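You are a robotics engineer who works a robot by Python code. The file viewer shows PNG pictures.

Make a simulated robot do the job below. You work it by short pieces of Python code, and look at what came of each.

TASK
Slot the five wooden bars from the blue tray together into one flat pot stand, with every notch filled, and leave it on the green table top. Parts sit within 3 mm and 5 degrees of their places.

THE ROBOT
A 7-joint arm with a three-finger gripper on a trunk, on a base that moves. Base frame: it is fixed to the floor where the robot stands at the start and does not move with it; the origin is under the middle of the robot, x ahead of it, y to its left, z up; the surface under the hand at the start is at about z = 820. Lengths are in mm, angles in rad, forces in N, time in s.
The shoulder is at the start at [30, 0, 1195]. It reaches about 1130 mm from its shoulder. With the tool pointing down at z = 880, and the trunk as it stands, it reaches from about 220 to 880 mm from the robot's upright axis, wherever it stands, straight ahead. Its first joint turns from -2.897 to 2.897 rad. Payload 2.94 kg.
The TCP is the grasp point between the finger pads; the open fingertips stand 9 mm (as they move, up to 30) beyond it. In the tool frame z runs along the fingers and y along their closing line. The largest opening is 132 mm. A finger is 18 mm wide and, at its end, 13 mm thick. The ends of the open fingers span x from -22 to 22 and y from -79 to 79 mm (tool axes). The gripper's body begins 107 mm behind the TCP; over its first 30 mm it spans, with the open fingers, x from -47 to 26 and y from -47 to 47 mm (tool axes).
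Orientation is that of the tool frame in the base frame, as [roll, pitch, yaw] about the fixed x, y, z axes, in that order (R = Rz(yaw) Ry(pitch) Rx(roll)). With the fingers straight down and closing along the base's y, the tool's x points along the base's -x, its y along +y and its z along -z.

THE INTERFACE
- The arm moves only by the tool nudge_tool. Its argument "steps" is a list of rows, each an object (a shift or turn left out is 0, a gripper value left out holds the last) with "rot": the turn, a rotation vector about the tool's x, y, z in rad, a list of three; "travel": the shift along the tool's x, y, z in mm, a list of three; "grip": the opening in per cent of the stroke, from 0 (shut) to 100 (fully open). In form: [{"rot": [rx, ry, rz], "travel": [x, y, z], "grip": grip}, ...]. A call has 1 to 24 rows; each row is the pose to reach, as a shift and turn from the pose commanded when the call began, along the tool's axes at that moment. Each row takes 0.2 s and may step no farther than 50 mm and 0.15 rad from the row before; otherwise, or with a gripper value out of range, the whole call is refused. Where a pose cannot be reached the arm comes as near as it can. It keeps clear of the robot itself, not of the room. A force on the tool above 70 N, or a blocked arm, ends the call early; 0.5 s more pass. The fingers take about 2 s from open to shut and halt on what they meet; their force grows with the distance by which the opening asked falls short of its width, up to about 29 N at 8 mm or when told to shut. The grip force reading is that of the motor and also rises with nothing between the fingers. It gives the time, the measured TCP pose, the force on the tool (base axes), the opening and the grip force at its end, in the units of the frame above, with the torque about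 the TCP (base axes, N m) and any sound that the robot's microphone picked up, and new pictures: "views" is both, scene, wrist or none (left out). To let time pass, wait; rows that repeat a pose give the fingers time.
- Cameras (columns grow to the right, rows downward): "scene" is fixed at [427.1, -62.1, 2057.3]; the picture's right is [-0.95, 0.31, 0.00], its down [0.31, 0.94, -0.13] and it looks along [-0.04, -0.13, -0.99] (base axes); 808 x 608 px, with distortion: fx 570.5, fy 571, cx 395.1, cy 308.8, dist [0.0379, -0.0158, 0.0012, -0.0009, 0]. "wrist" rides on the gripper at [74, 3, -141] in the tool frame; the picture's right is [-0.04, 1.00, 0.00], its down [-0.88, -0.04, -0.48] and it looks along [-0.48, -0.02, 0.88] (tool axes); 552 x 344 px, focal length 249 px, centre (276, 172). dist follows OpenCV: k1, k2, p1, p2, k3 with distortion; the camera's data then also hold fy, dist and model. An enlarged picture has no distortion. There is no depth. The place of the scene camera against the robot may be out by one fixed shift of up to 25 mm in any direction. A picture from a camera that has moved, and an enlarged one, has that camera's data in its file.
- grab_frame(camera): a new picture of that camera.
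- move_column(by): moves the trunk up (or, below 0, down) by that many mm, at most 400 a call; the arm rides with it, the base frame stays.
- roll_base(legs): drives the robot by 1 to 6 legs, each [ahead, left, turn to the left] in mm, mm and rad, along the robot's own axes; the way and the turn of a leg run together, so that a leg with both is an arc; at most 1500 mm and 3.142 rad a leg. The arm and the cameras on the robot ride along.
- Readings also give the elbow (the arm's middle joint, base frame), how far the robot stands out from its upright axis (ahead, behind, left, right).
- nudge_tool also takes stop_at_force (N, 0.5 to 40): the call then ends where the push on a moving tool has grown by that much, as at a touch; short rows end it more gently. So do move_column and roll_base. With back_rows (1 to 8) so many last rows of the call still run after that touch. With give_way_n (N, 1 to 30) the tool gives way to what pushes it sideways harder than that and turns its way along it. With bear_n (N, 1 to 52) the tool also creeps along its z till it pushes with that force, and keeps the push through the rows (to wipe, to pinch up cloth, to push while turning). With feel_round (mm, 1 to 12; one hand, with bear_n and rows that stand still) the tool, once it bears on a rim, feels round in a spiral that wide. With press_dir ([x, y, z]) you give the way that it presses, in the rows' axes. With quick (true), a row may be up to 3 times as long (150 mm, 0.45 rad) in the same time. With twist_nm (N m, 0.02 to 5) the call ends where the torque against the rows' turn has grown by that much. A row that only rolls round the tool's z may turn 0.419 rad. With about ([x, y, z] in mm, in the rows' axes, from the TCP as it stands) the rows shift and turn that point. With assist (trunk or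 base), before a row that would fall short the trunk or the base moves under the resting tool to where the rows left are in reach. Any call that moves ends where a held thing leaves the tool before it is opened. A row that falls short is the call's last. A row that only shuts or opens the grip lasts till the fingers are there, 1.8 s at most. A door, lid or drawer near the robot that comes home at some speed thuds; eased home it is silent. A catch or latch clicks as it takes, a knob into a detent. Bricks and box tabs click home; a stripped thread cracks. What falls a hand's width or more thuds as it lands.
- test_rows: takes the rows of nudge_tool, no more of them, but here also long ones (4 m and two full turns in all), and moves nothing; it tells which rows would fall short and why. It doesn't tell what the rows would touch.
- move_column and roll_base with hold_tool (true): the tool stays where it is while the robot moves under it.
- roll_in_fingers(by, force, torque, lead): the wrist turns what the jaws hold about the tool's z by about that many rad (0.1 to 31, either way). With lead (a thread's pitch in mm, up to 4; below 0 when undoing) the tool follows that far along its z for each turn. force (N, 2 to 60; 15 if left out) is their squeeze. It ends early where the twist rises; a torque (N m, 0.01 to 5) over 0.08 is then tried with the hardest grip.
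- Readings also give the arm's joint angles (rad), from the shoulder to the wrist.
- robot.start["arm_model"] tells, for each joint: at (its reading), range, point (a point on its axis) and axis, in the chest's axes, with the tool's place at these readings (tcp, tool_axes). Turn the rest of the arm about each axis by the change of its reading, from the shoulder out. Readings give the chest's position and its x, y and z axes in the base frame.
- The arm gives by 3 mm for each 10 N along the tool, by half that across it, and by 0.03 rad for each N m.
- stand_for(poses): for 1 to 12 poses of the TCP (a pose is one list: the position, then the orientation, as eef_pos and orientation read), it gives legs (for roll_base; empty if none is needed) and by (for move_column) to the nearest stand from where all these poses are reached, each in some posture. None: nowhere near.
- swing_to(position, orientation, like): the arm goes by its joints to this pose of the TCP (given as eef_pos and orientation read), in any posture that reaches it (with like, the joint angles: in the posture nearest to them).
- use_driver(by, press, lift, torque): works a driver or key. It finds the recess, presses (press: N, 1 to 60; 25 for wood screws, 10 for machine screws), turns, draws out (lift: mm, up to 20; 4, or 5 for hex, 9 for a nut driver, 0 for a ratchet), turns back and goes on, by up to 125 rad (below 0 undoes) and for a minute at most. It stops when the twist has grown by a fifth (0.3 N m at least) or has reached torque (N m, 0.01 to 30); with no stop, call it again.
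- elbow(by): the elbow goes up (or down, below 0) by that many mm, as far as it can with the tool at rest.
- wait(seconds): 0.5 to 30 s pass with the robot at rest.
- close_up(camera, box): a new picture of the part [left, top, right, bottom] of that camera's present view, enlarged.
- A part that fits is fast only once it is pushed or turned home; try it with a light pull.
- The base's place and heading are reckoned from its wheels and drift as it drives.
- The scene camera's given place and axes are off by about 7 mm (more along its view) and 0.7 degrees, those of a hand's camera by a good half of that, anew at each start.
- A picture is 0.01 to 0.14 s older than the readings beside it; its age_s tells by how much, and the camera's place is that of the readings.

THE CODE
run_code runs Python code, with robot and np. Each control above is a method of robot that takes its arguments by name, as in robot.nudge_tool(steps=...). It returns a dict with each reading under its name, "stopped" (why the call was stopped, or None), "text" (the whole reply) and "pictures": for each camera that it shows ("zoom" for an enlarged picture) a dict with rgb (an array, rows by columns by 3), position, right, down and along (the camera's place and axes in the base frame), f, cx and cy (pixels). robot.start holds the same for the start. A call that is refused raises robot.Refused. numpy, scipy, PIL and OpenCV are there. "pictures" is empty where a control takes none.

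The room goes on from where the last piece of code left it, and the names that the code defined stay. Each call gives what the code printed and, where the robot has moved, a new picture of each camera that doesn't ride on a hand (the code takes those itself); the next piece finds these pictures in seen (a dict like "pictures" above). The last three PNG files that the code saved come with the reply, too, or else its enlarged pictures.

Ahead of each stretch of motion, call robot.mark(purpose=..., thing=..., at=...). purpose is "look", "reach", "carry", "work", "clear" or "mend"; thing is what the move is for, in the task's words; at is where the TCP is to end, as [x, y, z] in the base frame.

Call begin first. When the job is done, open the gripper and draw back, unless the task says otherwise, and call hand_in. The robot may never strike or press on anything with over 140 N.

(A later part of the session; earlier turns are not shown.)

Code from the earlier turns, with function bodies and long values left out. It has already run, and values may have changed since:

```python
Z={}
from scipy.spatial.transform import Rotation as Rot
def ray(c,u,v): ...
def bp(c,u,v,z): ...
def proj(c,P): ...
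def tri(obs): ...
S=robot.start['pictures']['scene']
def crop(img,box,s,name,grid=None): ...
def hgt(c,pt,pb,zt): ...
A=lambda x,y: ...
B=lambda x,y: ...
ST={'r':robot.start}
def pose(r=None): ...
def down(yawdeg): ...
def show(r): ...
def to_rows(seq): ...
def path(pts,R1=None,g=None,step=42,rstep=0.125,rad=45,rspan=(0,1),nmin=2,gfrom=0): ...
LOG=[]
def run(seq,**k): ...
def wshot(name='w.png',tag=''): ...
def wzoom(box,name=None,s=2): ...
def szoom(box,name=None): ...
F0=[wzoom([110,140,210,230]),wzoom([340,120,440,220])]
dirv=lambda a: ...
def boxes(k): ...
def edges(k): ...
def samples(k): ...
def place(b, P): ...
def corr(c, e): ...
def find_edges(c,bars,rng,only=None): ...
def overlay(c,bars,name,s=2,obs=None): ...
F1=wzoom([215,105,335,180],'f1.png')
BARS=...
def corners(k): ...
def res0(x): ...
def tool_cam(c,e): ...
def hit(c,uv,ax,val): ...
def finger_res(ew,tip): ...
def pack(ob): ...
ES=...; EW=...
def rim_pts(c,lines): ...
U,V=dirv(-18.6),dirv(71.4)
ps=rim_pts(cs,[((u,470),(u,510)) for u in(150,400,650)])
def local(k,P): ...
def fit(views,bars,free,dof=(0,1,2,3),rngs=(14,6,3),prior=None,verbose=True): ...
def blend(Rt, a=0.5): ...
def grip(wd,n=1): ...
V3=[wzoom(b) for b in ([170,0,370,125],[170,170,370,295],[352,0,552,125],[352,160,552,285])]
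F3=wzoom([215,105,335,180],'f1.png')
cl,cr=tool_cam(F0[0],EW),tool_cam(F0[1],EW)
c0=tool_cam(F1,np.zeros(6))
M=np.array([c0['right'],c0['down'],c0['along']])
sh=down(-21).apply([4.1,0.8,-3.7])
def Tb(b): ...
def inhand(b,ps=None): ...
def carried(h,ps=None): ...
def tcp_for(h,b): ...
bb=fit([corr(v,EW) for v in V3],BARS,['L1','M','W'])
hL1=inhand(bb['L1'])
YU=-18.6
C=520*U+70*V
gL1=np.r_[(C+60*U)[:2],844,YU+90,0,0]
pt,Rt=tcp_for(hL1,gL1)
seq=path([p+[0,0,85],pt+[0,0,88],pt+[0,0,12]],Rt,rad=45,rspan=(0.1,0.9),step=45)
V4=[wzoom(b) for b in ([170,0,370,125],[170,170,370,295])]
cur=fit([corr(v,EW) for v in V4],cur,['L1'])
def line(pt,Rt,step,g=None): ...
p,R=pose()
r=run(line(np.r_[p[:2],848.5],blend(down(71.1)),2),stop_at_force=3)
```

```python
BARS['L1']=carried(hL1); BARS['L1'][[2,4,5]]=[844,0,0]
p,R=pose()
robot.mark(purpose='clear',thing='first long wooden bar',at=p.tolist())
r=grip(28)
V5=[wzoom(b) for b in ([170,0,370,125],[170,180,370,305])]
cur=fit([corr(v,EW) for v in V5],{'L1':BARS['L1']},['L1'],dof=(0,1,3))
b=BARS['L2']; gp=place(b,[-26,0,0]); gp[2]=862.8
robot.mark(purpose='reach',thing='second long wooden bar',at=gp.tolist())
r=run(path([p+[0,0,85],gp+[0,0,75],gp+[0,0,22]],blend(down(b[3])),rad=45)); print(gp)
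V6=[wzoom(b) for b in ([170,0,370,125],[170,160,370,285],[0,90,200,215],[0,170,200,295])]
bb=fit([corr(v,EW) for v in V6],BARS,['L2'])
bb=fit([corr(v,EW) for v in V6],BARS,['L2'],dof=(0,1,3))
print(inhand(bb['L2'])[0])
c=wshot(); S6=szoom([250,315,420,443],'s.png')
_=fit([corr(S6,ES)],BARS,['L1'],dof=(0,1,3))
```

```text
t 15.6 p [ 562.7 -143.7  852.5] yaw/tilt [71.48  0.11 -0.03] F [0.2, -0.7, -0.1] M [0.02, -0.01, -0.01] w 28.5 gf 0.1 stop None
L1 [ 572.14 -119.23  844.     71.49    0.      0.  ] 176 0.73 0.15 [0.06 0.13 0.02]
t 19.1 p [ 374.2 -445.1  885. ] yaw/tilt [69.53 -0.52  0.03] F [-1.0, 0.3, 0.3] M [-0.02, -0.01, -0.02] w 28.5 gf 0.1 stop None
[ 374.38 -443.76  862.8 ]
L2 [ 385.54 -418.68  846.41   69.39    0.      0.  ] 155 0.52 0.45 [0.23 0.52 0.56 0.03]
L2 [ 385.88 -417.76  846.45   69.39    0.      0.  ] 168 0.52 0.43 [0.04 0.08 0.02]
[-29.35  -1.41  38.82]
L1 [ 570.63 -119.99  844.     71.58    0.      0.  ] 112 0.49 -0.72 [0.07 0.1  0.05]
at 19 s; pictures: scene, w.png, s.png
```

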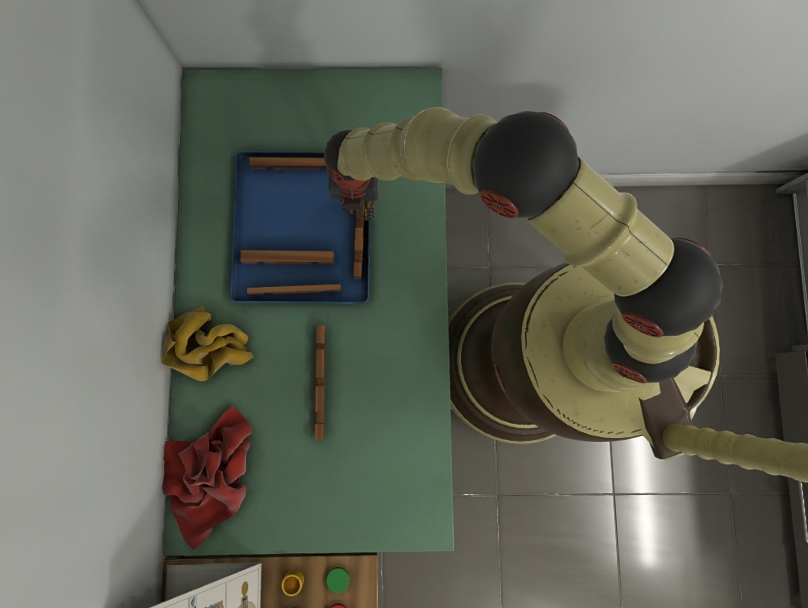

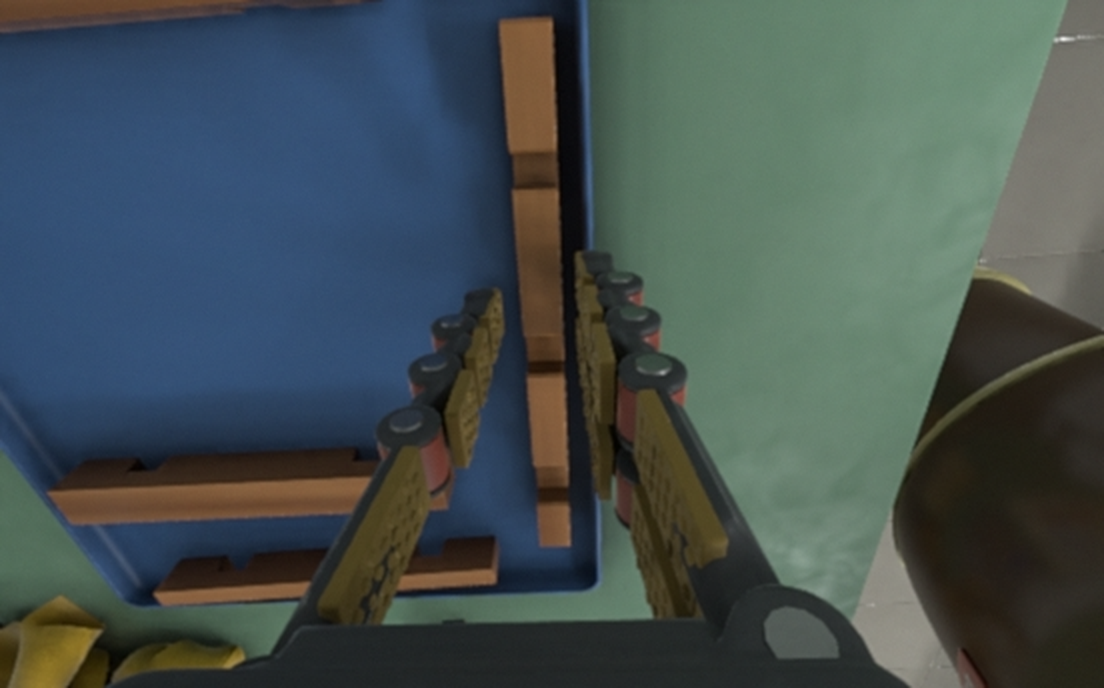

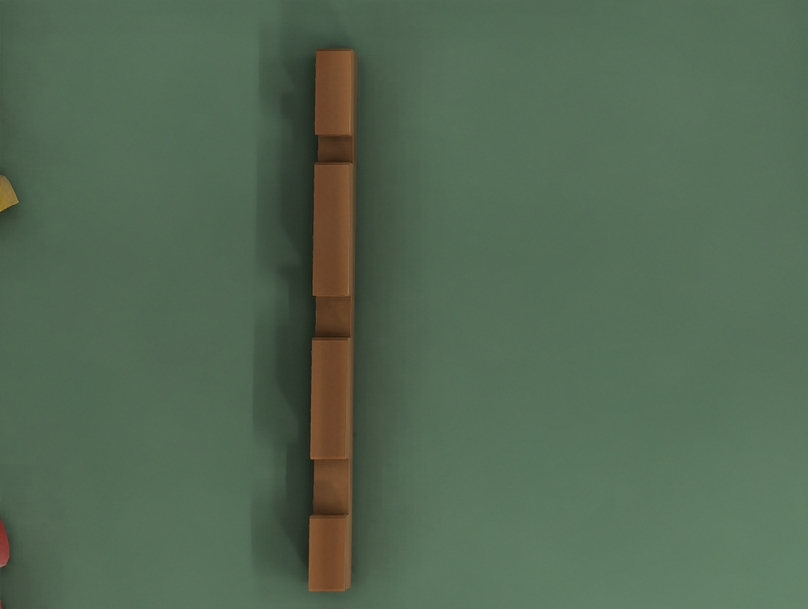

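```python
AM=robot.start['arm_model']
def fk(r):
    q=np.array(r['joint angles'])-AM['at']; p=np.array(AM['tcp'],float); R=Rot.from_matrix(np.array(AM['tool_axes']).T)
    for i in range(6,-1,-1):
        a=np.array(AM['axis'][i]); Q=Rot.from_rotvec(a/np.linalg.norm(a)*q[i]); o=np.array(AM['point'][i]); p=o+Q.apply(p-o); R=Q*R
    Cc=Rot.from_matrix(np.array(r['chest axes']).T)
    return Cc.apply(p)+r['chest position'],Cc*R
for r in [robot.start]+LOG:
    p,R=fk(r); p2,R2=pose(r)
    print(p2,p-p2,(R*down(0).inv()).as_euler('ZYX',degrees=True),(R2*down(0).inv()).as_euler('ZYX',degrees=True))
_=fit([corr(v,EW) for v in V6],bb,['L2','W','N'],dof=(0,1,2,3))
print(BARS)
```

```text
[ 146.6 -475.4 1112.3] [-0.75  0.74  0.9 ] [-0.    0.02  0.07] [-0.03  0.06  0.15]
[ 467.4 -548.4  962.7] [-0.52  0.64  2.8 ] [-20.79  -0.14  -0.01] [-20.89  -0.06   0.15]
[ 469.1 -546.4  881.7] [-1.36 -0.73  4.14] [-20.89  -0.04  -0.35] [-20.95   0.17  -0.32]
[ 469.  -548.8  855.8] [-2.89  0.72  3.54] [-21.43  -0.15  -0.18] [-21.29  -0.11  -0.15]
[ 469.4 -548.4  855.7] [-1.6   0.62  3.93] [-21.31  -0.15  -0.18] [-21.29   0.    -0.15]
[ 563.7 -143.8  863.8] [-1.21  2.02  1.65] [71.03  0.19 -0.34] [70.91  0.   -0.21]
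[ 562.9 -143.5  852.7] [-1.24  2.2   0.33] [71.39  0.15 -0.1 ] [71.48  0.11 -0.03]
[ 562.7 -143.7  852.5] [-0.33  2.17  0.57] [71.39  0.15 -0.17] [71.48  0.11 -0.03]
[ 374.2 -445.1  885. ] [-0.81  1.29  1.74] [69.43 -0.23 -0.2 ] [69.53 -0.52  0.03]
L2 [ 385.92 -417.77  845.61   69.39    0.      0.  ] 165 0.42 0.55 [0.05 0.08 0.23 0.02]
W [ 558.4  -398.04  846.83  -19.15    0.      0.  ] 96 0.5 -0.12 [0.36 0.19 0.29 0.07]
N [ 565.17 -325.67  847.33  -16.33    0.      0.  ] 58 0.75 -0.88 [0.46 0.5  0.44 0.12]
{'M': array([ 474.93, -597.94,  846.45,  -19.05,    0.  ,    0.  ]), 'L1': array([ 571.38, -118.99,  844.  ,   71.59,    0.  ,    0.  ]), 'W': array([ 555.38, -399.66,  846.45,  -19.1 ,    0.  ,    0.  ]), 'N': array([ 562.56, -326.67,  846.45,  -16.31,    0.  ,    0.  ]), 'L2': array([ 383.49, -419.41,  846.45,   69.49,    0.  ,    0.  ])}
at 19 s; pictures: none, as the robot has not moved
```

```python
def Rest(r=None):
    r=r or ST['r']; a=fk(r)[1]; b=pose(r)[1]; return a*Rot.from_rotvec(0.35*(a.inv()*b).as_rotvec())
def level(yaw):
    # yaw against the reading (as the pictures are), tilt against the best estimate
    p,R=pose(); v=(R.inv()*down(yaw)); dy=yaw-(R*down(0).inv()).as_euler('ZYX',degrees=True)[0]
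    Re=Rest(); ye=(Re*down(0).inv()).as_euler('ZYX',degrees=True)[0]
    return R*(Re.inv()*down(ye+dy))
b=bb['L2']; gp=place(b,[-26,0,0]); gp[2]=862.8
r=run(line(gp,level(b[3]),4),stop_at_force=4); print(gp)
V7=[wzoom(b) for b in ([170,0,370,125],[170,175,370,300])]
bb=fit([corr(v,EW) for v in V7],bb,['L2']); print(inhand(bb['L2'])[0])
F7=wzoom([215,105,335,180],'f1.png')
```

```text
t 20.8 p [ 377.1 -440.5  866.6] yaw/tilt [69.08  0.23 -0.02] F [0.5, -0.5, 0.2] M [-0.02, 0.04, -0.01] w 28.5 gf 0.2 stop stopped in row 6: the force on the tool changed by as much as was asked; the commanded pose now lies on the row's line, as far along as the tool got
[ 376.73 -442.1   862.8 ]
L2 [ 385.47 -417.88  846.55   69.41    0.      0.  ] 138 0.42 0.42 [0.14 0.29 0.35 0.02]
[-24.2    0.26  19.95]
at 21 s; pictures: scene, f1.png
```

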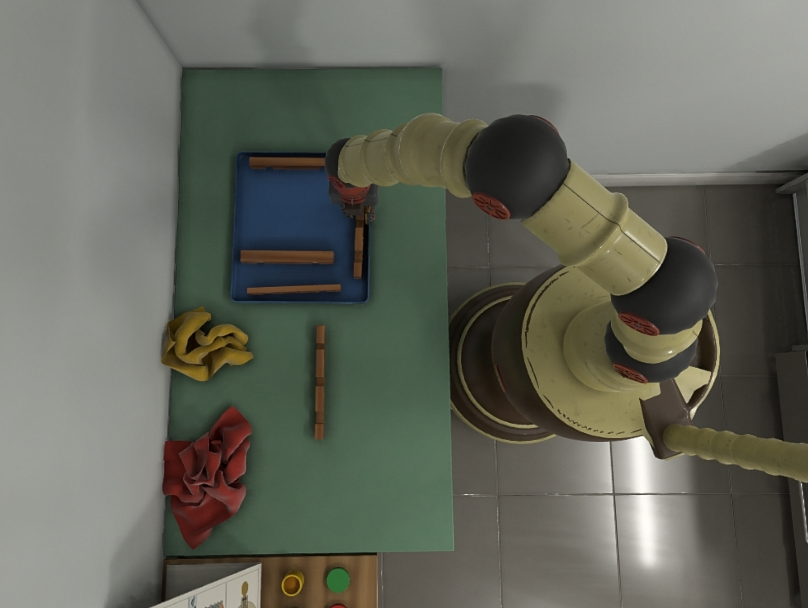

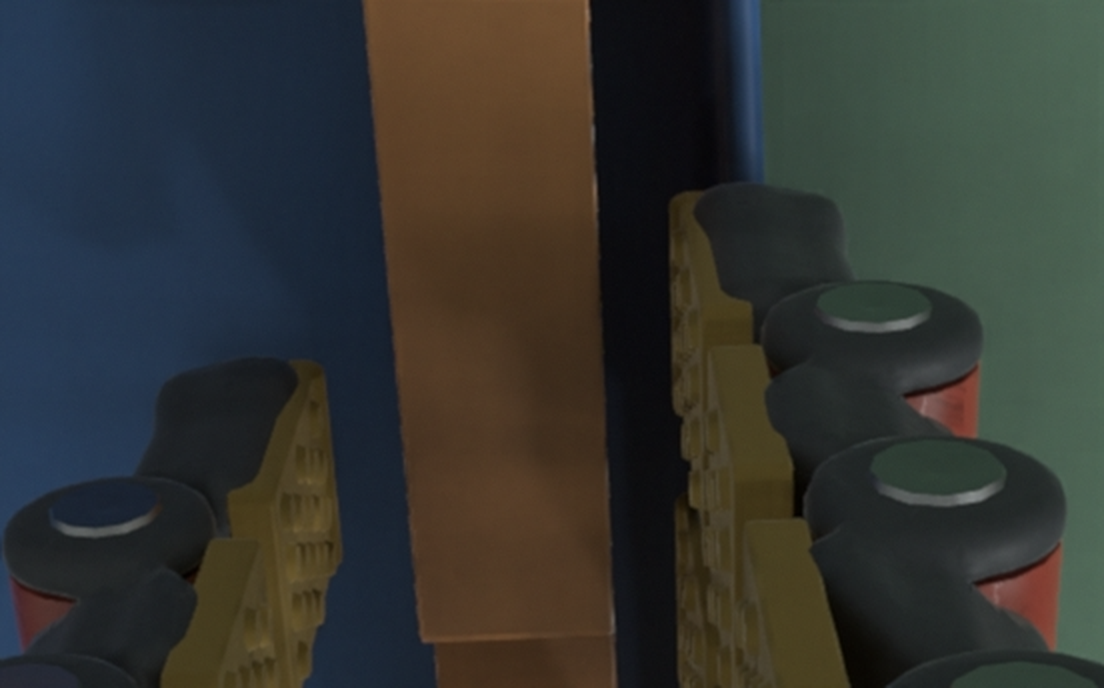

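```python
r=grip(0)
V8=[wzoom(b) for b in ([170,0,370,125],[170,175,370,300])]
bb=fit([corr(v,EW) for v in V8],bb,['L2'],dof=(0,1,3)); hL2=inhand(bb['L2']); print(hL2[0],hL2[1].as_euler('ZYX',degrees=True))
F8=wzoom([215,105,335,180],'f1.png')
overlay(corr(V8[0],EW),{'L2':bb['L2']},'o.png')
G8=szoom([295,160,430,290],'g1.png')
```

```text
t 21.8 p [ 377.1 -441.8  866.4] yaw/tilt [69.08  0.11  0.09] F [-0.8, 0.1, -0.3] M [0.02, 0.01, -0.01] w 15.6 gf 28.5 stop None
L2 [ 385.01 -417.87  846.55   69.26    0.      0.  ] 101 0.44 0.49 [0.1  0.22 0.02]
[-25.21   1.13  19.8 ] [179.81   0.11 179.91]
at 22 s; pictures: scene, f1.png, o.png, g1.png
```

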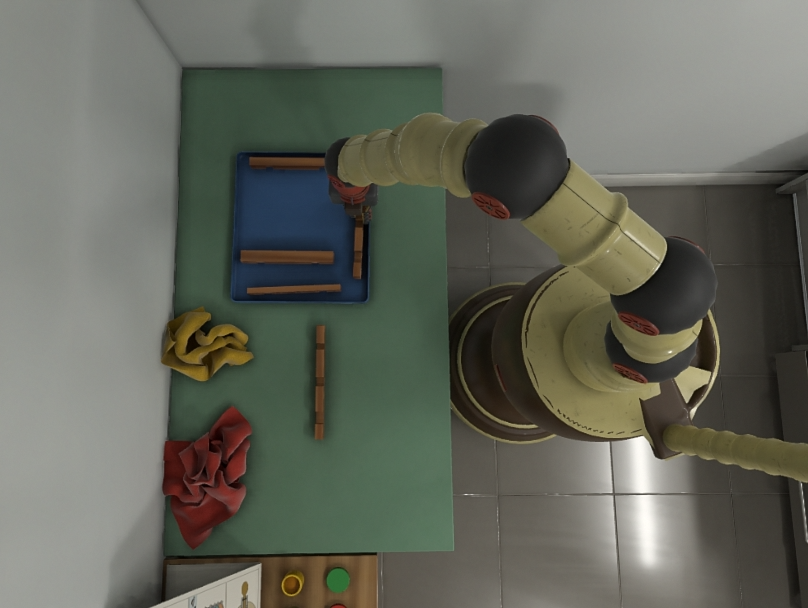

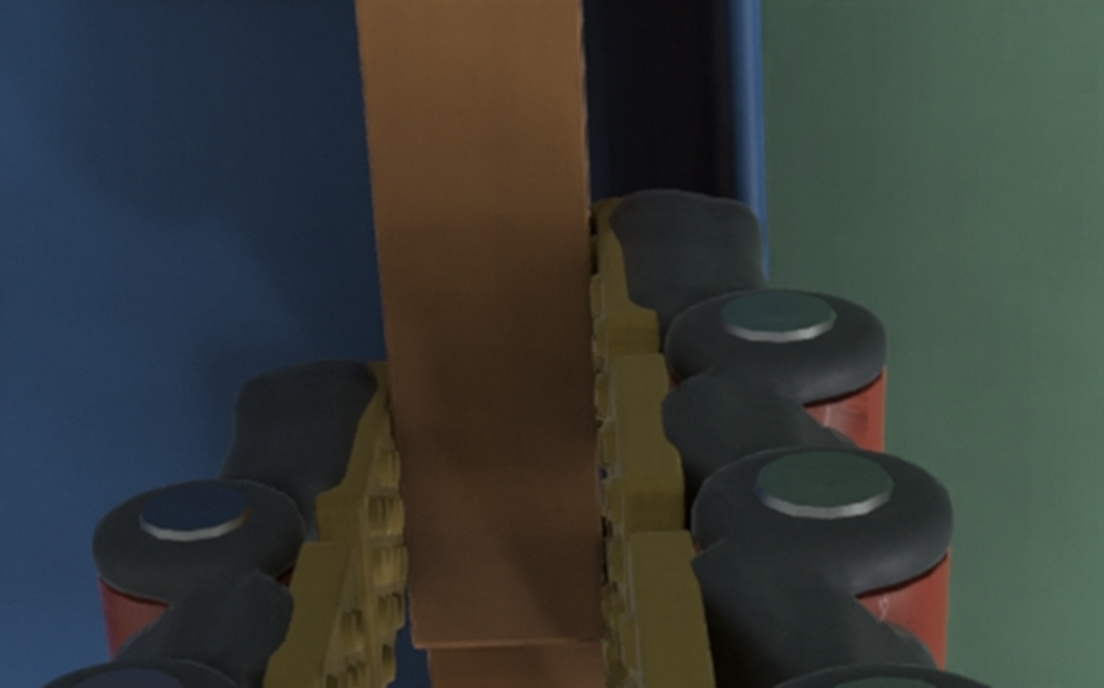

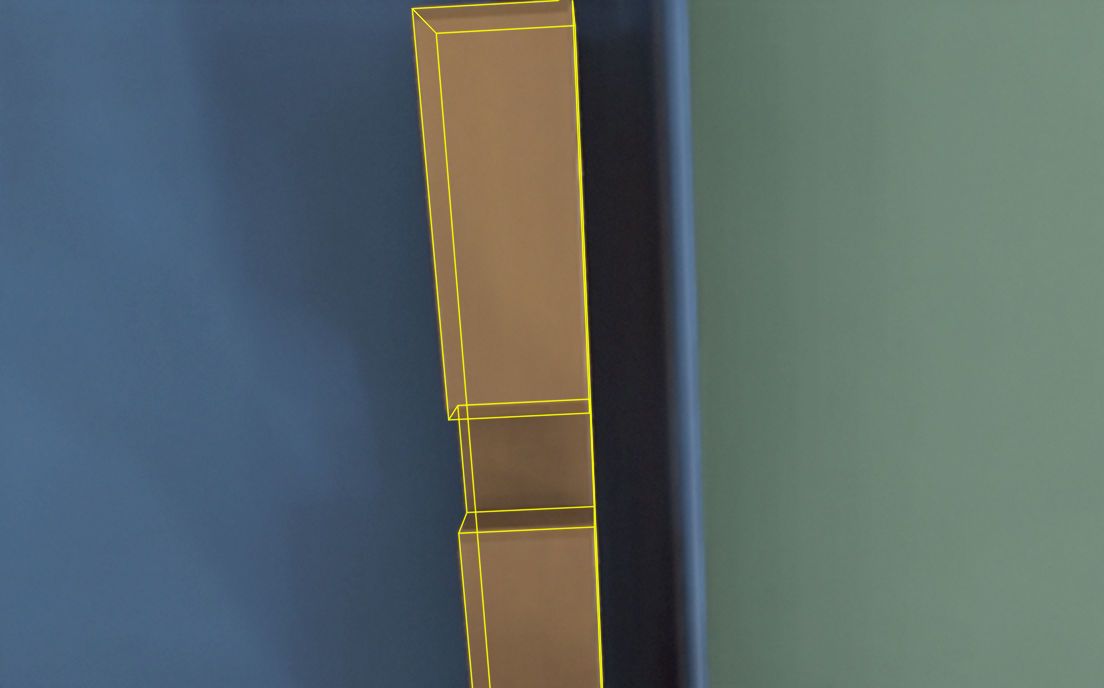

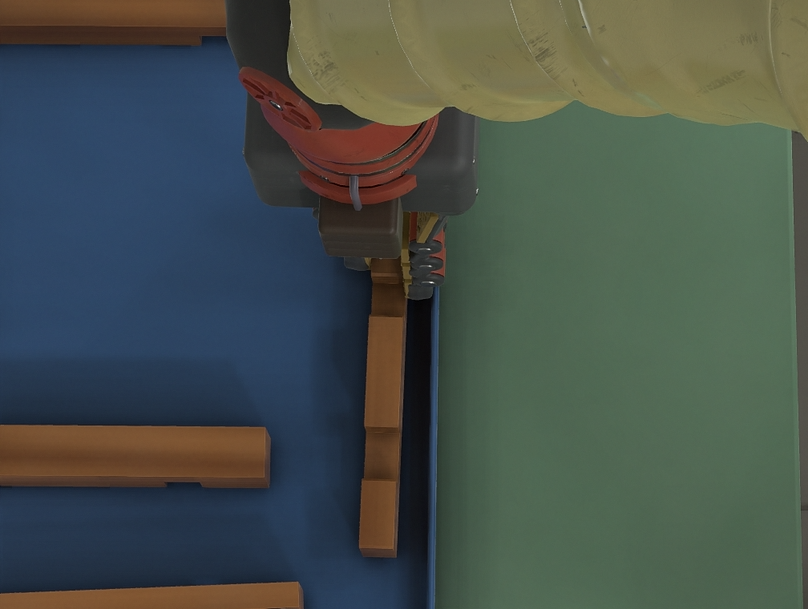

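```python
BARS['L1']=np.array([572.1,-119.2,844,71.5,0,0])
gL2=np.r_[place(BARS['L1'],[0,120,0]),71.5,0,0]
pt,Rt=tcp_for(hL2,gL2); print(pt)
p,R=pose()
yaw=(Rt*down(0).inv()).as_euler('ZYX',degrees=True)[0]
seq=path([p+[0,0,62],pt+[0,0,65],pt+[0,0,10]],level(yaw),rad=35,rspan=(0.1,0.9),step=36)
robot.mark(purpose='carry',thing='second long wooden bar',at=pt.tolist())
r=run(seq)
V9=[wzoom(b) for b in ([170,0,370,125],[170,175,370,300],[0,0,200,125],[20,90,220,215],[60,180,260,305])]
cur={'L1':BARS['L1'],'L2':carried(hL2)}; print(cur)
cur=fit([corr(v,EW) for v in V9],cur,['L1','L2'],dof=(0,1,3)); print(inhand(cur['L2'])[0])
_=fit([corr(v,EW) for v in V9],cur,['L1','L2'],dof=(0,1,2,3,4))
c=wshot()
S9=szoom([260,315,430,443],'s.png')
sc=fit([corr(S9,ES)],cur,['L1','L2'],dof=(0,1,3))
def rel(bars,a,b):
    q,Q=Tb(bars[a]); return np.r_[Q.inv().apply(bars[b][:3]-q),bars[b][3]-bars[a][3]]
print(rel(cur,'L1','L2'),rel(sc,'L1','L2'))
```

```text
[ 451.34 -105.34  863.85]
t 23.1 p [ 386.7 -394.   928. ] yaw/tilt [69.59  0.46  0.09] F [0.0, 0.6, -0.4] M [-0.03, -0.01, -0.05] w 0.1 gf 22.1 stop stopped in row 5: the held thing left the tool; the commanded pose is now the measured one
{'L1': array([ 572.1, -119.2,  844. ,   71.5,    0. ,    0. ]), 'L2': array([ 394.35, -370.11,  908.  ,   69.78,    0.34,    0.  ])}
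L1 [ 572.17 -118.08  844.     73.66    0.      0.  ] 10 0.1 -0.0 [4.55 1.27 3.49]
L2 [ 397.53 -371.1   908.     70.2     0.34    0.  ] 19 1.64 0.0 [0.87 0.43 0.43]
[-25.4   -2.2   19.79]
L1 [ 572.33 -117.57  844.7    73.86   -1.01    0.  ] 12 0.1 0.0 [7.49 6.35 7.11 4.01 7.18]
L2 [ 405.54 -365.97  868.64   70.9   -10.79    0.  ] 26 1.54 -0.01 [1.88 2.16 8.69 1.02 7.54]
L1 [ 570.61 -119.98  844.     71.56    0.      0.  ] 107 0.5 -0.73 [0.07 0.1  0.05]
L2 [ 397.53 -371.1   908.     70.2     0.34    0.  ] 4 0.0 0.0 [10. 10. 10.]
[-291.94   96.38   64.     -3.46] [-292.98   84.76   64.     -1.36]
at 23 s; pictures: scene, w.png, s.png
```

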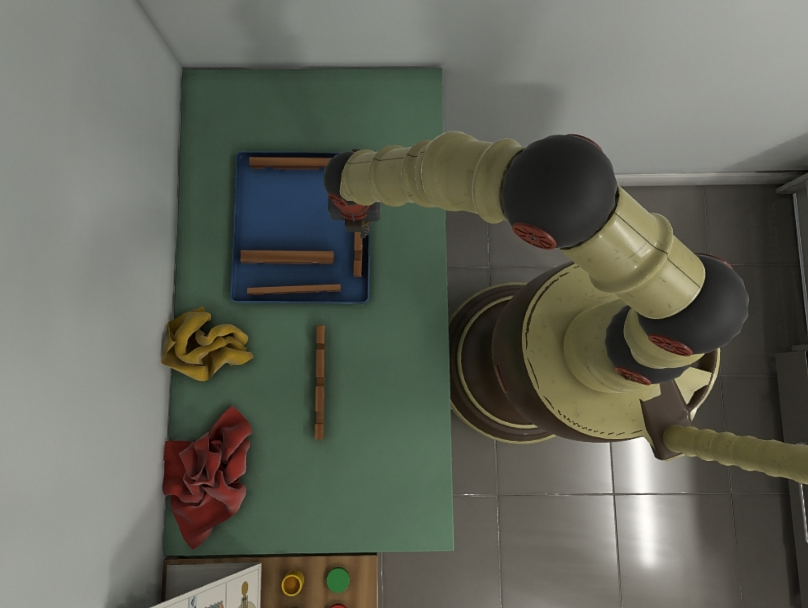

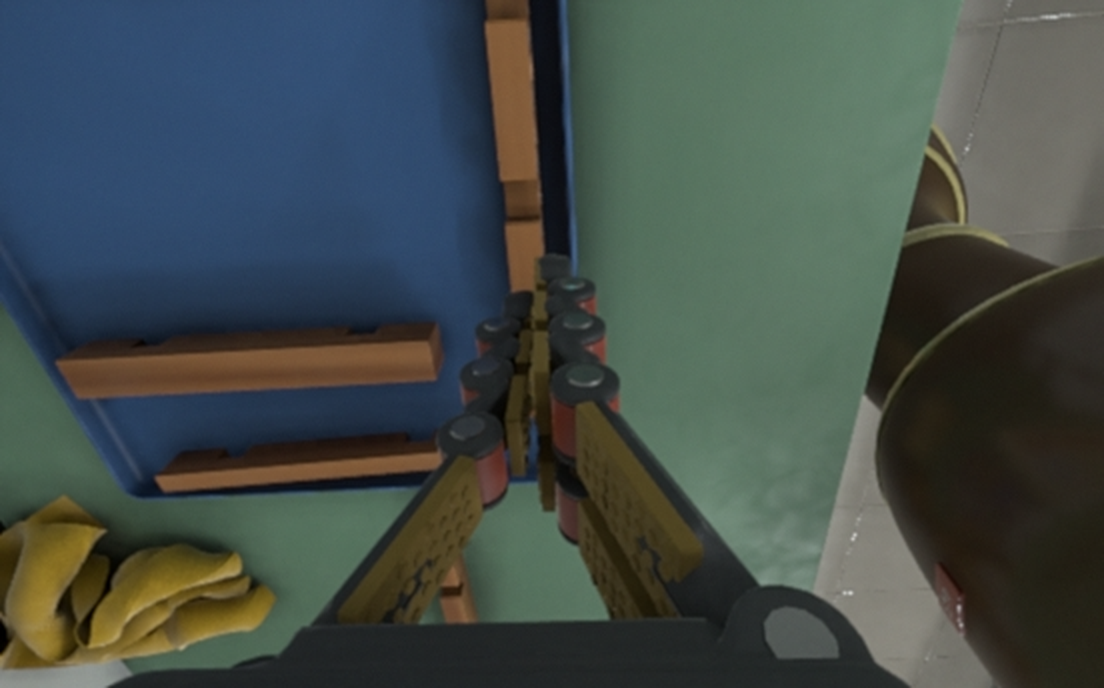

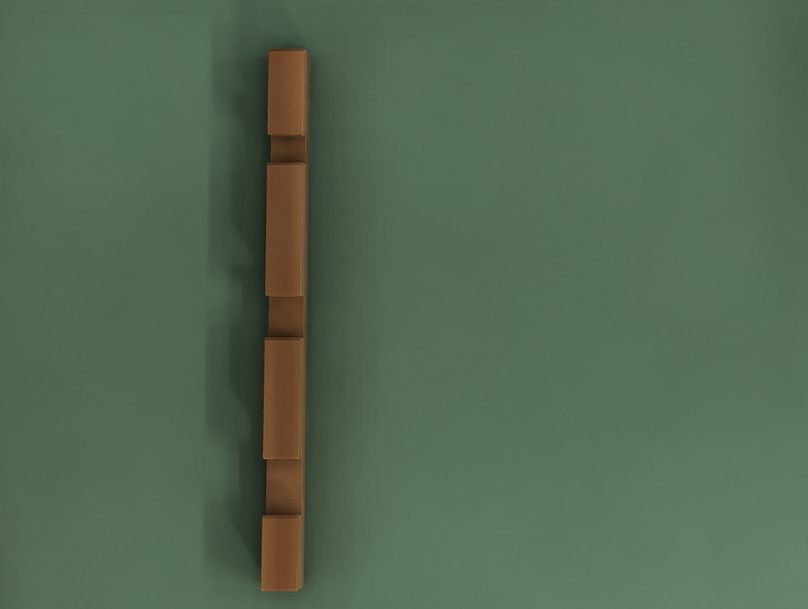

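```python
print(r['text'])
V10=[wzoom(b) for b in ([190,0,350,100],[190,70,350,170],[10,140,230,277])]
S10=szoom([295,200,430,310],'g1.png')
ob={k:BARS[k] for k in('W','N')}; ob['L2']=np.r_[place(bb['L2'],[-2,0,0]),69.3,0,0]
b10=fit([corr(v,EW) for v in V10],ob,['L2','W','N'],dof=(0,1,3))
s10=fit([corr(S10,ES)],ob,['L2','W','N'],dof=(0,1,3))
overlay(corr(V10[1],EW),b10,'o.png')
def loc(b,P): q,Q=Tb(b); return Q.inv().apply(P-q)
cw=corr(V10[0],EW)
print([loc(b10['L2'],bp(cw,*p,839)) for p in rim_pts(cw,[((300,v),(380,v)) for v in(20,170,320)])])
cw=corr(V6[0],EW)
print([loc(b10['L2'],bp(cw,*p,839)) for p in rim_pts(cw,[((320,v),(380,v)) for v in(20,170,320)])])
# rim height from far rim
cw=corr(V10[2],EW); pw=rim_pts(cw,[((u,255),(u,290)) for u in(160,200,300,400)]); cs=corr(Z['b'],ES)
for z in(833,836,839,842): print(z,np.array([[bp(cs,*p,z)@U,bp(cs,*p,z)@V] for p in ps]).ravel(),np.array([[bp(cw,*p,z)@U,bp(cw,*p,z)@V] for p in pw]).ravel())
print((b10['N']-BARS['N'])[:3]@V)
overlay(cw,b10,'o2.png')
```

```text
clock: 23.1
eef_pos: [386.7, -394.0, 928.0]
orientation: [3.14, -0.008, -1.927]
ft_force: [0.0, 0.6, -0.4]
moment: [-0.03, -0.01, -0.05]
width: 0.1
gripper_force: 22.1
joint angles: [0.834, 0.248, 0.665, 1.623, -0.01, 0.597, -2.04]
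elbow: [202.4, -189.5, 1517.8]
joints allow a turn about the tool's z of: [5.061, -0.873]
trunk travel left (down, up): [-259.0, 281.0]
robot x, y, heading: [-1.6, -0.2, -0.002]
stands out: [453.0, 270.0, 270.0, 484.0]
chest position: [3.8, -2.2, 1193.0]
chest axes: [[1.0, -0.0002, -0.0035], [0.0002, 1.0, 0.001], [0.0035, -0.001, 1.0]]
stopped in row 5: the held thing left the tool; the commanded pose is now the measured one
L2 [ 386.89 -422.49  846.55   70.09    0.      0.  ] 51 0.24 -0.04 [0.14 0.32 0.08]
W [ 559.63 -398.55  846.45  -19.28    0.      0.  ] 116 0.48 0.0 [0.14 0.06 0.05]
N [ 567.69 -325.17  846.45  -16.46    0.      0.  ] 94 0.49 0.06 [0.2  0.09 0.09]
L2 [ 383.67 -424.41  846.55   70.34    0.      0.  ] 60 0.47 -0.08 [0.19 0.18 0.13]
W [ 555.57 -399.76  846.45  -19.14    0.      0.  ] 58 0.3 -0.25 [0.14 0.15 0.14]
N [ 562.81 -326.74  846.45  -16.33    0.      0.  ] 63 0.37 -0.37 [0.14 0.11 0.11]
[array([-70.96,  23.81,  -7.55]), array([-40.13,  24.23,  -7.55]), array([-4.32, 24.56, -7.55])]
[array([-116.33,   23.61,   -7.55]), array([-84.59,  24.03,  -7.55]), array([-45.92,  24.58,  -7.55])]
833 [ 726.5  -101.59  636.12 -100.62  545.74  -99.84] [771.83 -97.17 749.77 -97.19 695.41 -96.56 641.7  -95.99]
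836 [ 725.75 -101.16  635.6  -100.2   545.43  -99.42] [ 768.21 -100.03  746.42 -100.05  692.75  -99.42  639.7   -98.87]
839 [ 725.01 -100.74  635.07  -99.78  545.13  -99.  ] [ 764.59 -102.89  743.08 -102.91  690.08 -102.29  637.7  -101.74]
842 [ 724.26 -100.32  634.55  -99.36  544.83  -98.58] [ 760.96 -105.75  739.73 -105.77  687.41 -105.16  635.71 -104.62]
3.063007677729476
at 23 s; pictures: g1.png, o.png, o2.png
```

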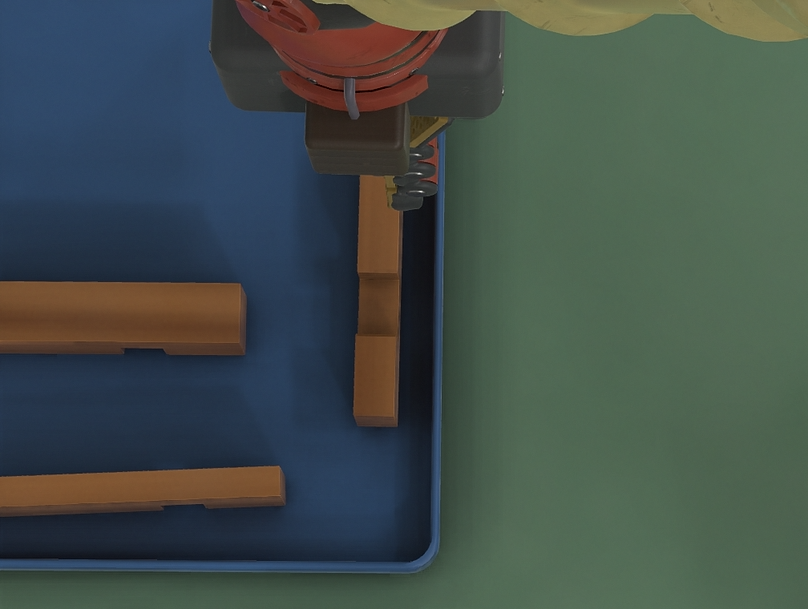

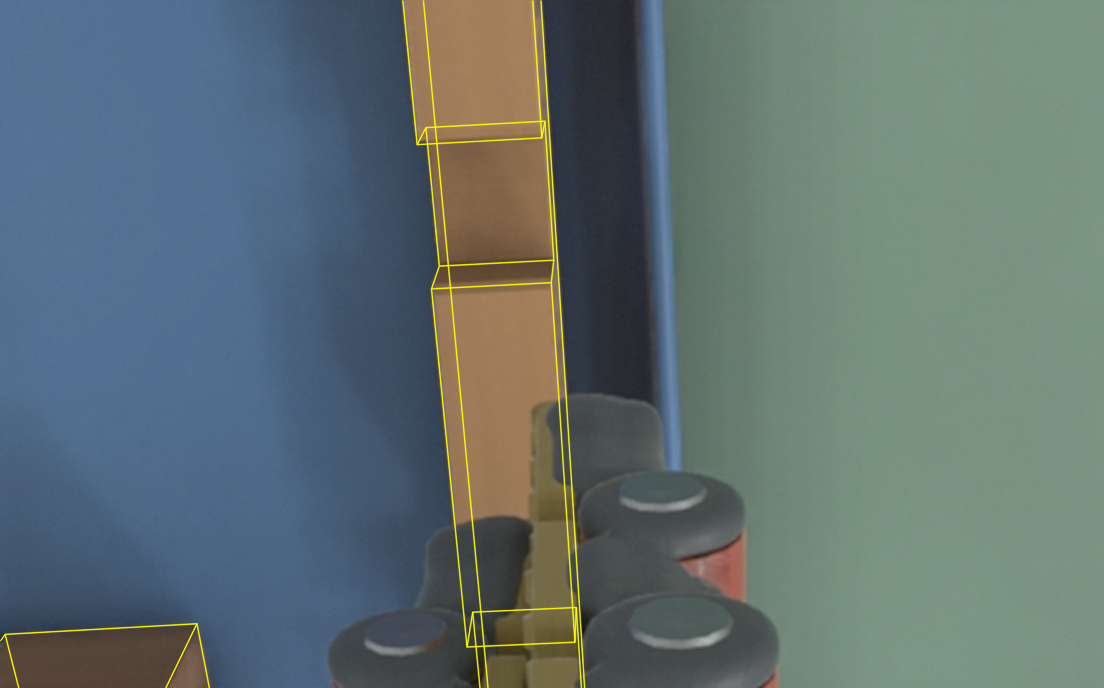

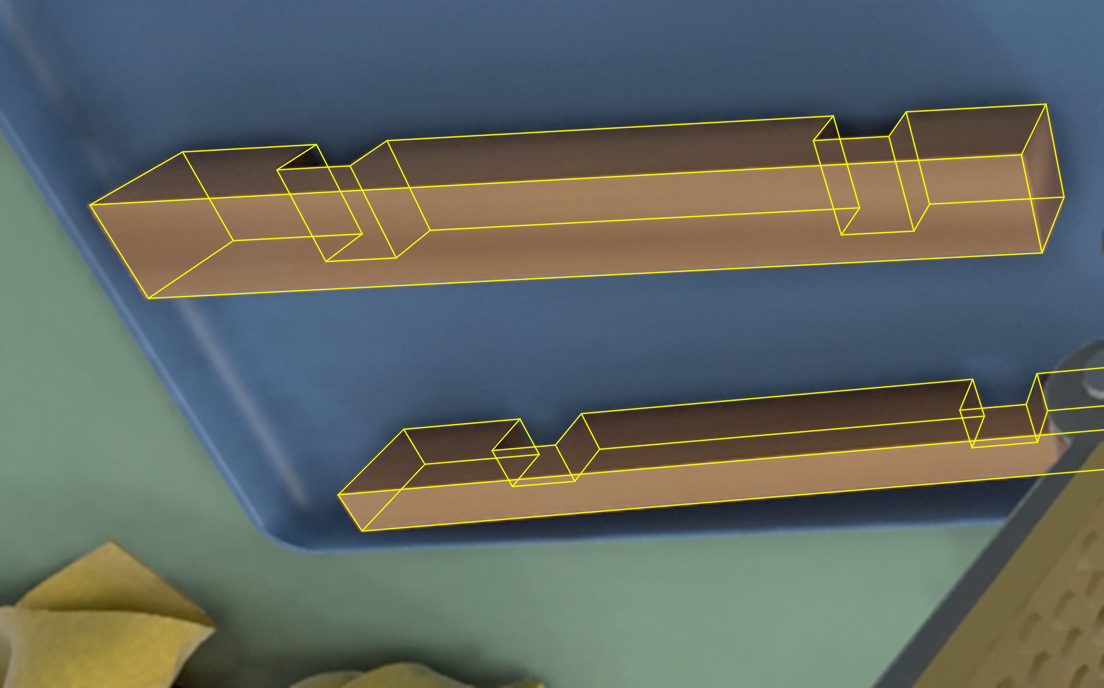

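```python
b=b10['L2'].copy(); b[:2]+=[-0.7,-0.3]; gp=place(b,[-26,-1,0]); gp[2]=881
p,R=pose()
robot.mark(purpose='mend',thing='second long wooden bar',at=[float(gp[0]),float(gp[1]),856])
r=run(path([gp+[0,0,28],gp],level(b[3]),g=24,step=20,rad=20)); print(gp)
V11=[wzoom(b) for b in ([170,0,370,125],[170,165,370,290])]
bb=fit([corr(v,EW) for v in V11],b10,['L2'],dof=(0,1,3)); print(inhand(bb['L2'])[0])
F7=wzoom([215,105,335,180],'f1.png')
cw=corr(F7,EW); print([loc(bb['L2'],bp(cw,*p,835)) for p in rim_pts(cw,[((330,v),(420,v)) for v in(10,70)])])
```

```text
t 24.7 p [ 377.7 -448.5  880.7] yaw/tilt [69.99 -0.11 -0.03] F [-0.4, -0.4, 0.3] M [-0.01, -0.02, -0.01] w 24.0 gf 0.0 stop None
[ 378.28 -447.58  881.  ]
L2 [ 385.02 -423.86  846.55   70.24    0.      0.  ] 187 0.51 0.28 [0.04 0.08 0.02]
[-25.59   1.57  34.2 ]
[array([-56.41,  23.81, -11.55]), array([-46.26,  23.91, -11.55])]
at 25 s; pictures: scene, f1.png
```

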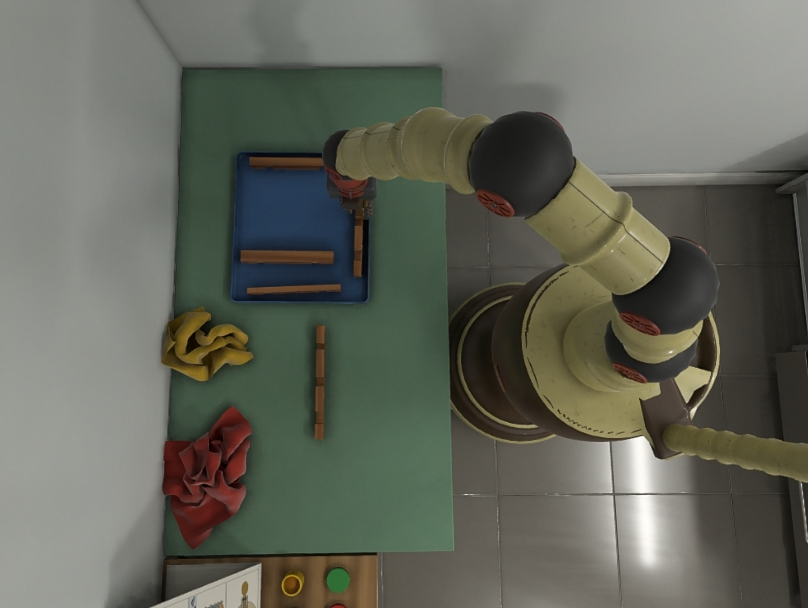

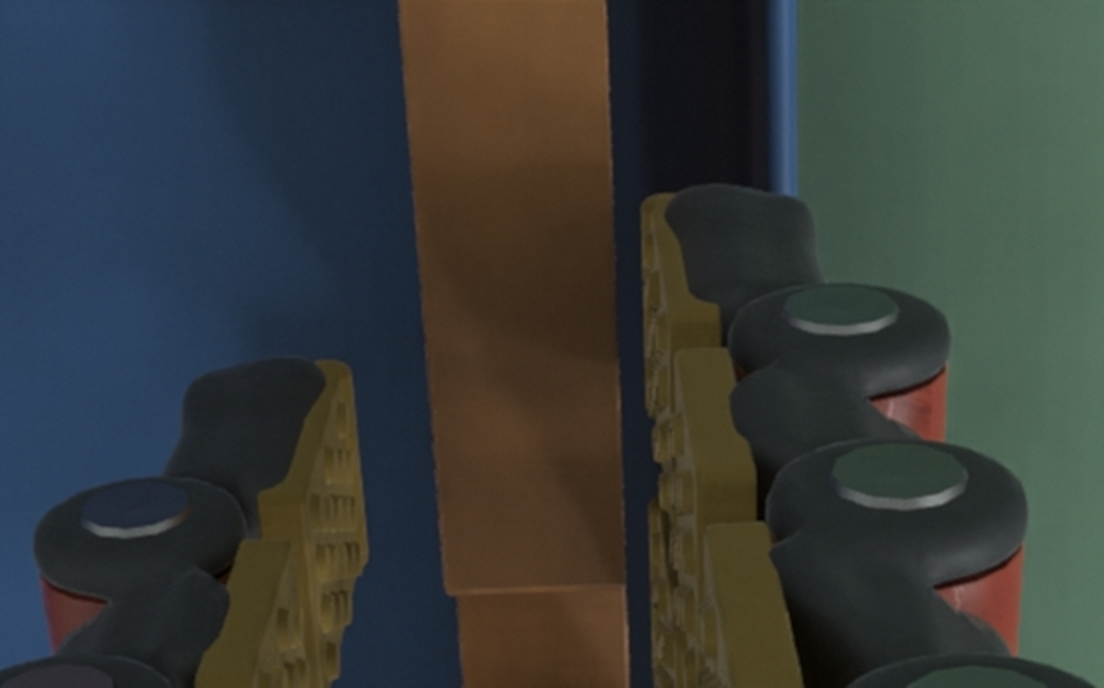

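```python
b=bb['L2']; Rt=level(b[3])
def at(b,x,y,z): q=place(b,[x,y,0]); q[2]=z; return q
yz=[(-1.2,877),(-1,873),(-1,869.5),(-2,867.5),(-4.5,867),(-7,866.8),(-8.5,866.5),(-9,865),(-9,862),(-9,859),(-9,856.3)]
r=run([(at(b,-25.5,y,z),Rt,None) for y,z in yz],stop_at_force=5)
V12=[wzoom(b_) for b_ in ([170,0,370,125],[170,180,370,305])]
g=dict(L2=np.r_[place(b,[0,-5,0]),b[3:]])
b12=fit([corr(v,EW) for v in V12],g,['L2'],dof=(0,1,3)); print(inhand(b12['L2'])[0])
F7=wzoom([215,105,335,180],'f1.png')
```

```text
t 27.3 p [ 384.9 -450.6  856.9] yaw/tilt [69.99 -0.06 -0.03] F [-0.2, -0.4, 0.0] M [0.0, 0.04, 0.03] w 24.0 gf 0.2 stop None
L2 [ 389.55 -424.39  846.55   72.02    0.      0.  ] 150 0.45 0.14 [0.11 0.31 0.02]
[-26.21   4.6   10.37]
at 27 s; pictures: scene, f1.png
```

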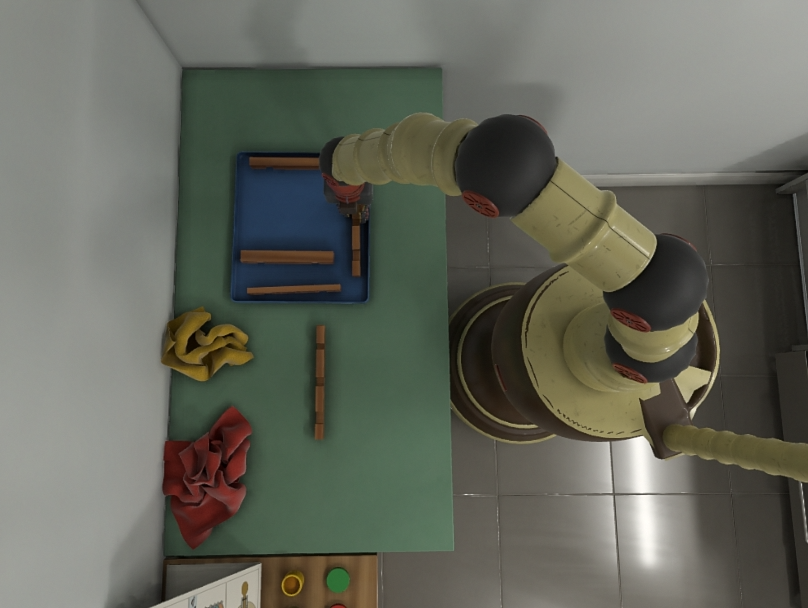

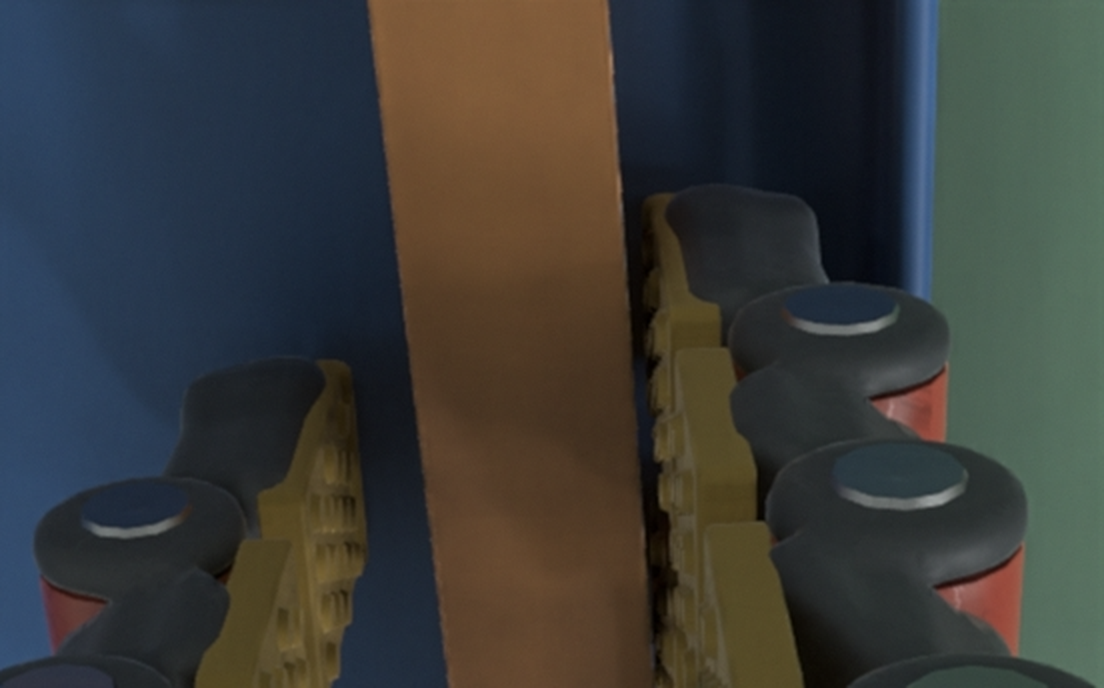

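```python
r=grip(0)
V13=[wzoom(b_) for b_ in ([170,0,370,125],[170,180,370,305])]
g=carried((np.array([-26,0,10.3]),hL1[1])); g[[2,4,5]]=[846.55,0,0]
b13=fit([corr(v,EW) for v in V13],{'L2':g},['L2'],dof=(0,1,3)); hL2=inhand(b13['L2']); print(hL2[0],hL2[1].as_euler('ZYX',degrees=True))
assert 14.5<r['width']<16.8
pt,Rt=tcp_for(hL2,gL2); print(pt)
p,R=pose()
yawof=lambda R:(R*down(0).inv()).as_euler('ZYX',degrees=True)[0]
seq=path([p+[0,0,62],pt+[0,0,65],pt+[0,0,10]],level(yawof(Rt)),rad=35,rspan=(0.1,0.9),step=34)
robot.mark(purpose='carry',thing='second long wooden bar',at=pt.tolist())
r=run(seq)
c=wshot()
if not r['stopped']:
    V9=[wzoom(b) for b in ([170,0,370,125],[170,180,370,305],[0,0,200,125],[20,90,220,215],[60,180,260,305])]
    cur={'L1':BARS['L1'],'L2':carried(hL2)}; print(cur)
    cur=fit([corr(v,EW) for v in V9],cur,['L1','L2'],dof=(0,1,3)); print(inhand(cur['L2'])[0])
    _=fit([corr(v,EW) for v in V9],cur,['L1','L2'],dof=(0,1,2,3,4))
    S9=szoom([260,315,430,443],'s.png')
    sc=fit([corr(S9,ES)],cur,['L1','L2'],dof=(0,1,3))
    print(rel(cur,'L1','L2'),rel(sc,'L1','L2'))
```

```text
t 28.3 p [ 385.6 -450.   857.5] yaw/tilt [69.99 -0.11  0.09] F [-0.9, -1.1, -0.4] M [0.01, -0.01, 0.0] w 16.1 gf 28.5 stop None
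L2 [ 394.69 -425.58  846.55   69.98    0.      0.  ] 132 0.48 0.12 [0.13 0.33 0.02]
[-26.04  -0.2   11.  ] [-179.98   -0.11  179.91]
[ 449.87 -105.78  854.95]
t 33.1 p [ 448.8 -105.8  864.1] yaw/tilt [71.94  0.34  0.09] F [-0.7, 0.1, -0.4] M [-0.01, 0.02, 0.0] w 16.1 gf 28.8 stop None
{'L1': array([ 572.1, -119.2,  844. ,   71.5,    0. ,    0. ]), 'L2': array([457.02, -81.17, 852.94,  71.92,   0.46,  -0.  ])}
L1 [ 571.84 -118.99  844.     71.44    0.      0.  ] 167 0.96 -0.88 [0.04 0.07 0.03]
L2 [457.35 -82.17 852.94  71.86   0.46  -0.  ] 142 0.44 -0.02 [0.08 0.2  0.02]
[-25.18  -0.82  11.01]
L1 [ 572.81 -119.08  842.64   71.39    0.1     0.  ] 172 0.43 -0.61 [0.12 0.05 0.17 0.08 0.11]
L2 [457.42 -81.95 853.15  71.85   0.71  -0.  ] 144 0.4 -0.01 [0.13 0.29 0.61 0.02 0.23]
L1 [ 570.62 -119.97  844.     71.56    0.      0.  ] 105 0.48 -0.74 [0.07 0.1  0.05]
L2 [456.52 -78.96 852.94  71.82   0.46  -0.  ] 80 0.6 0.25 [0.19 0.32 0.11]
[ -1.55 120.25   8.94   0.42] [  2.81 121.22   8.94   0.27]
at 33 s; pictures: scene, w.png, s.png
```

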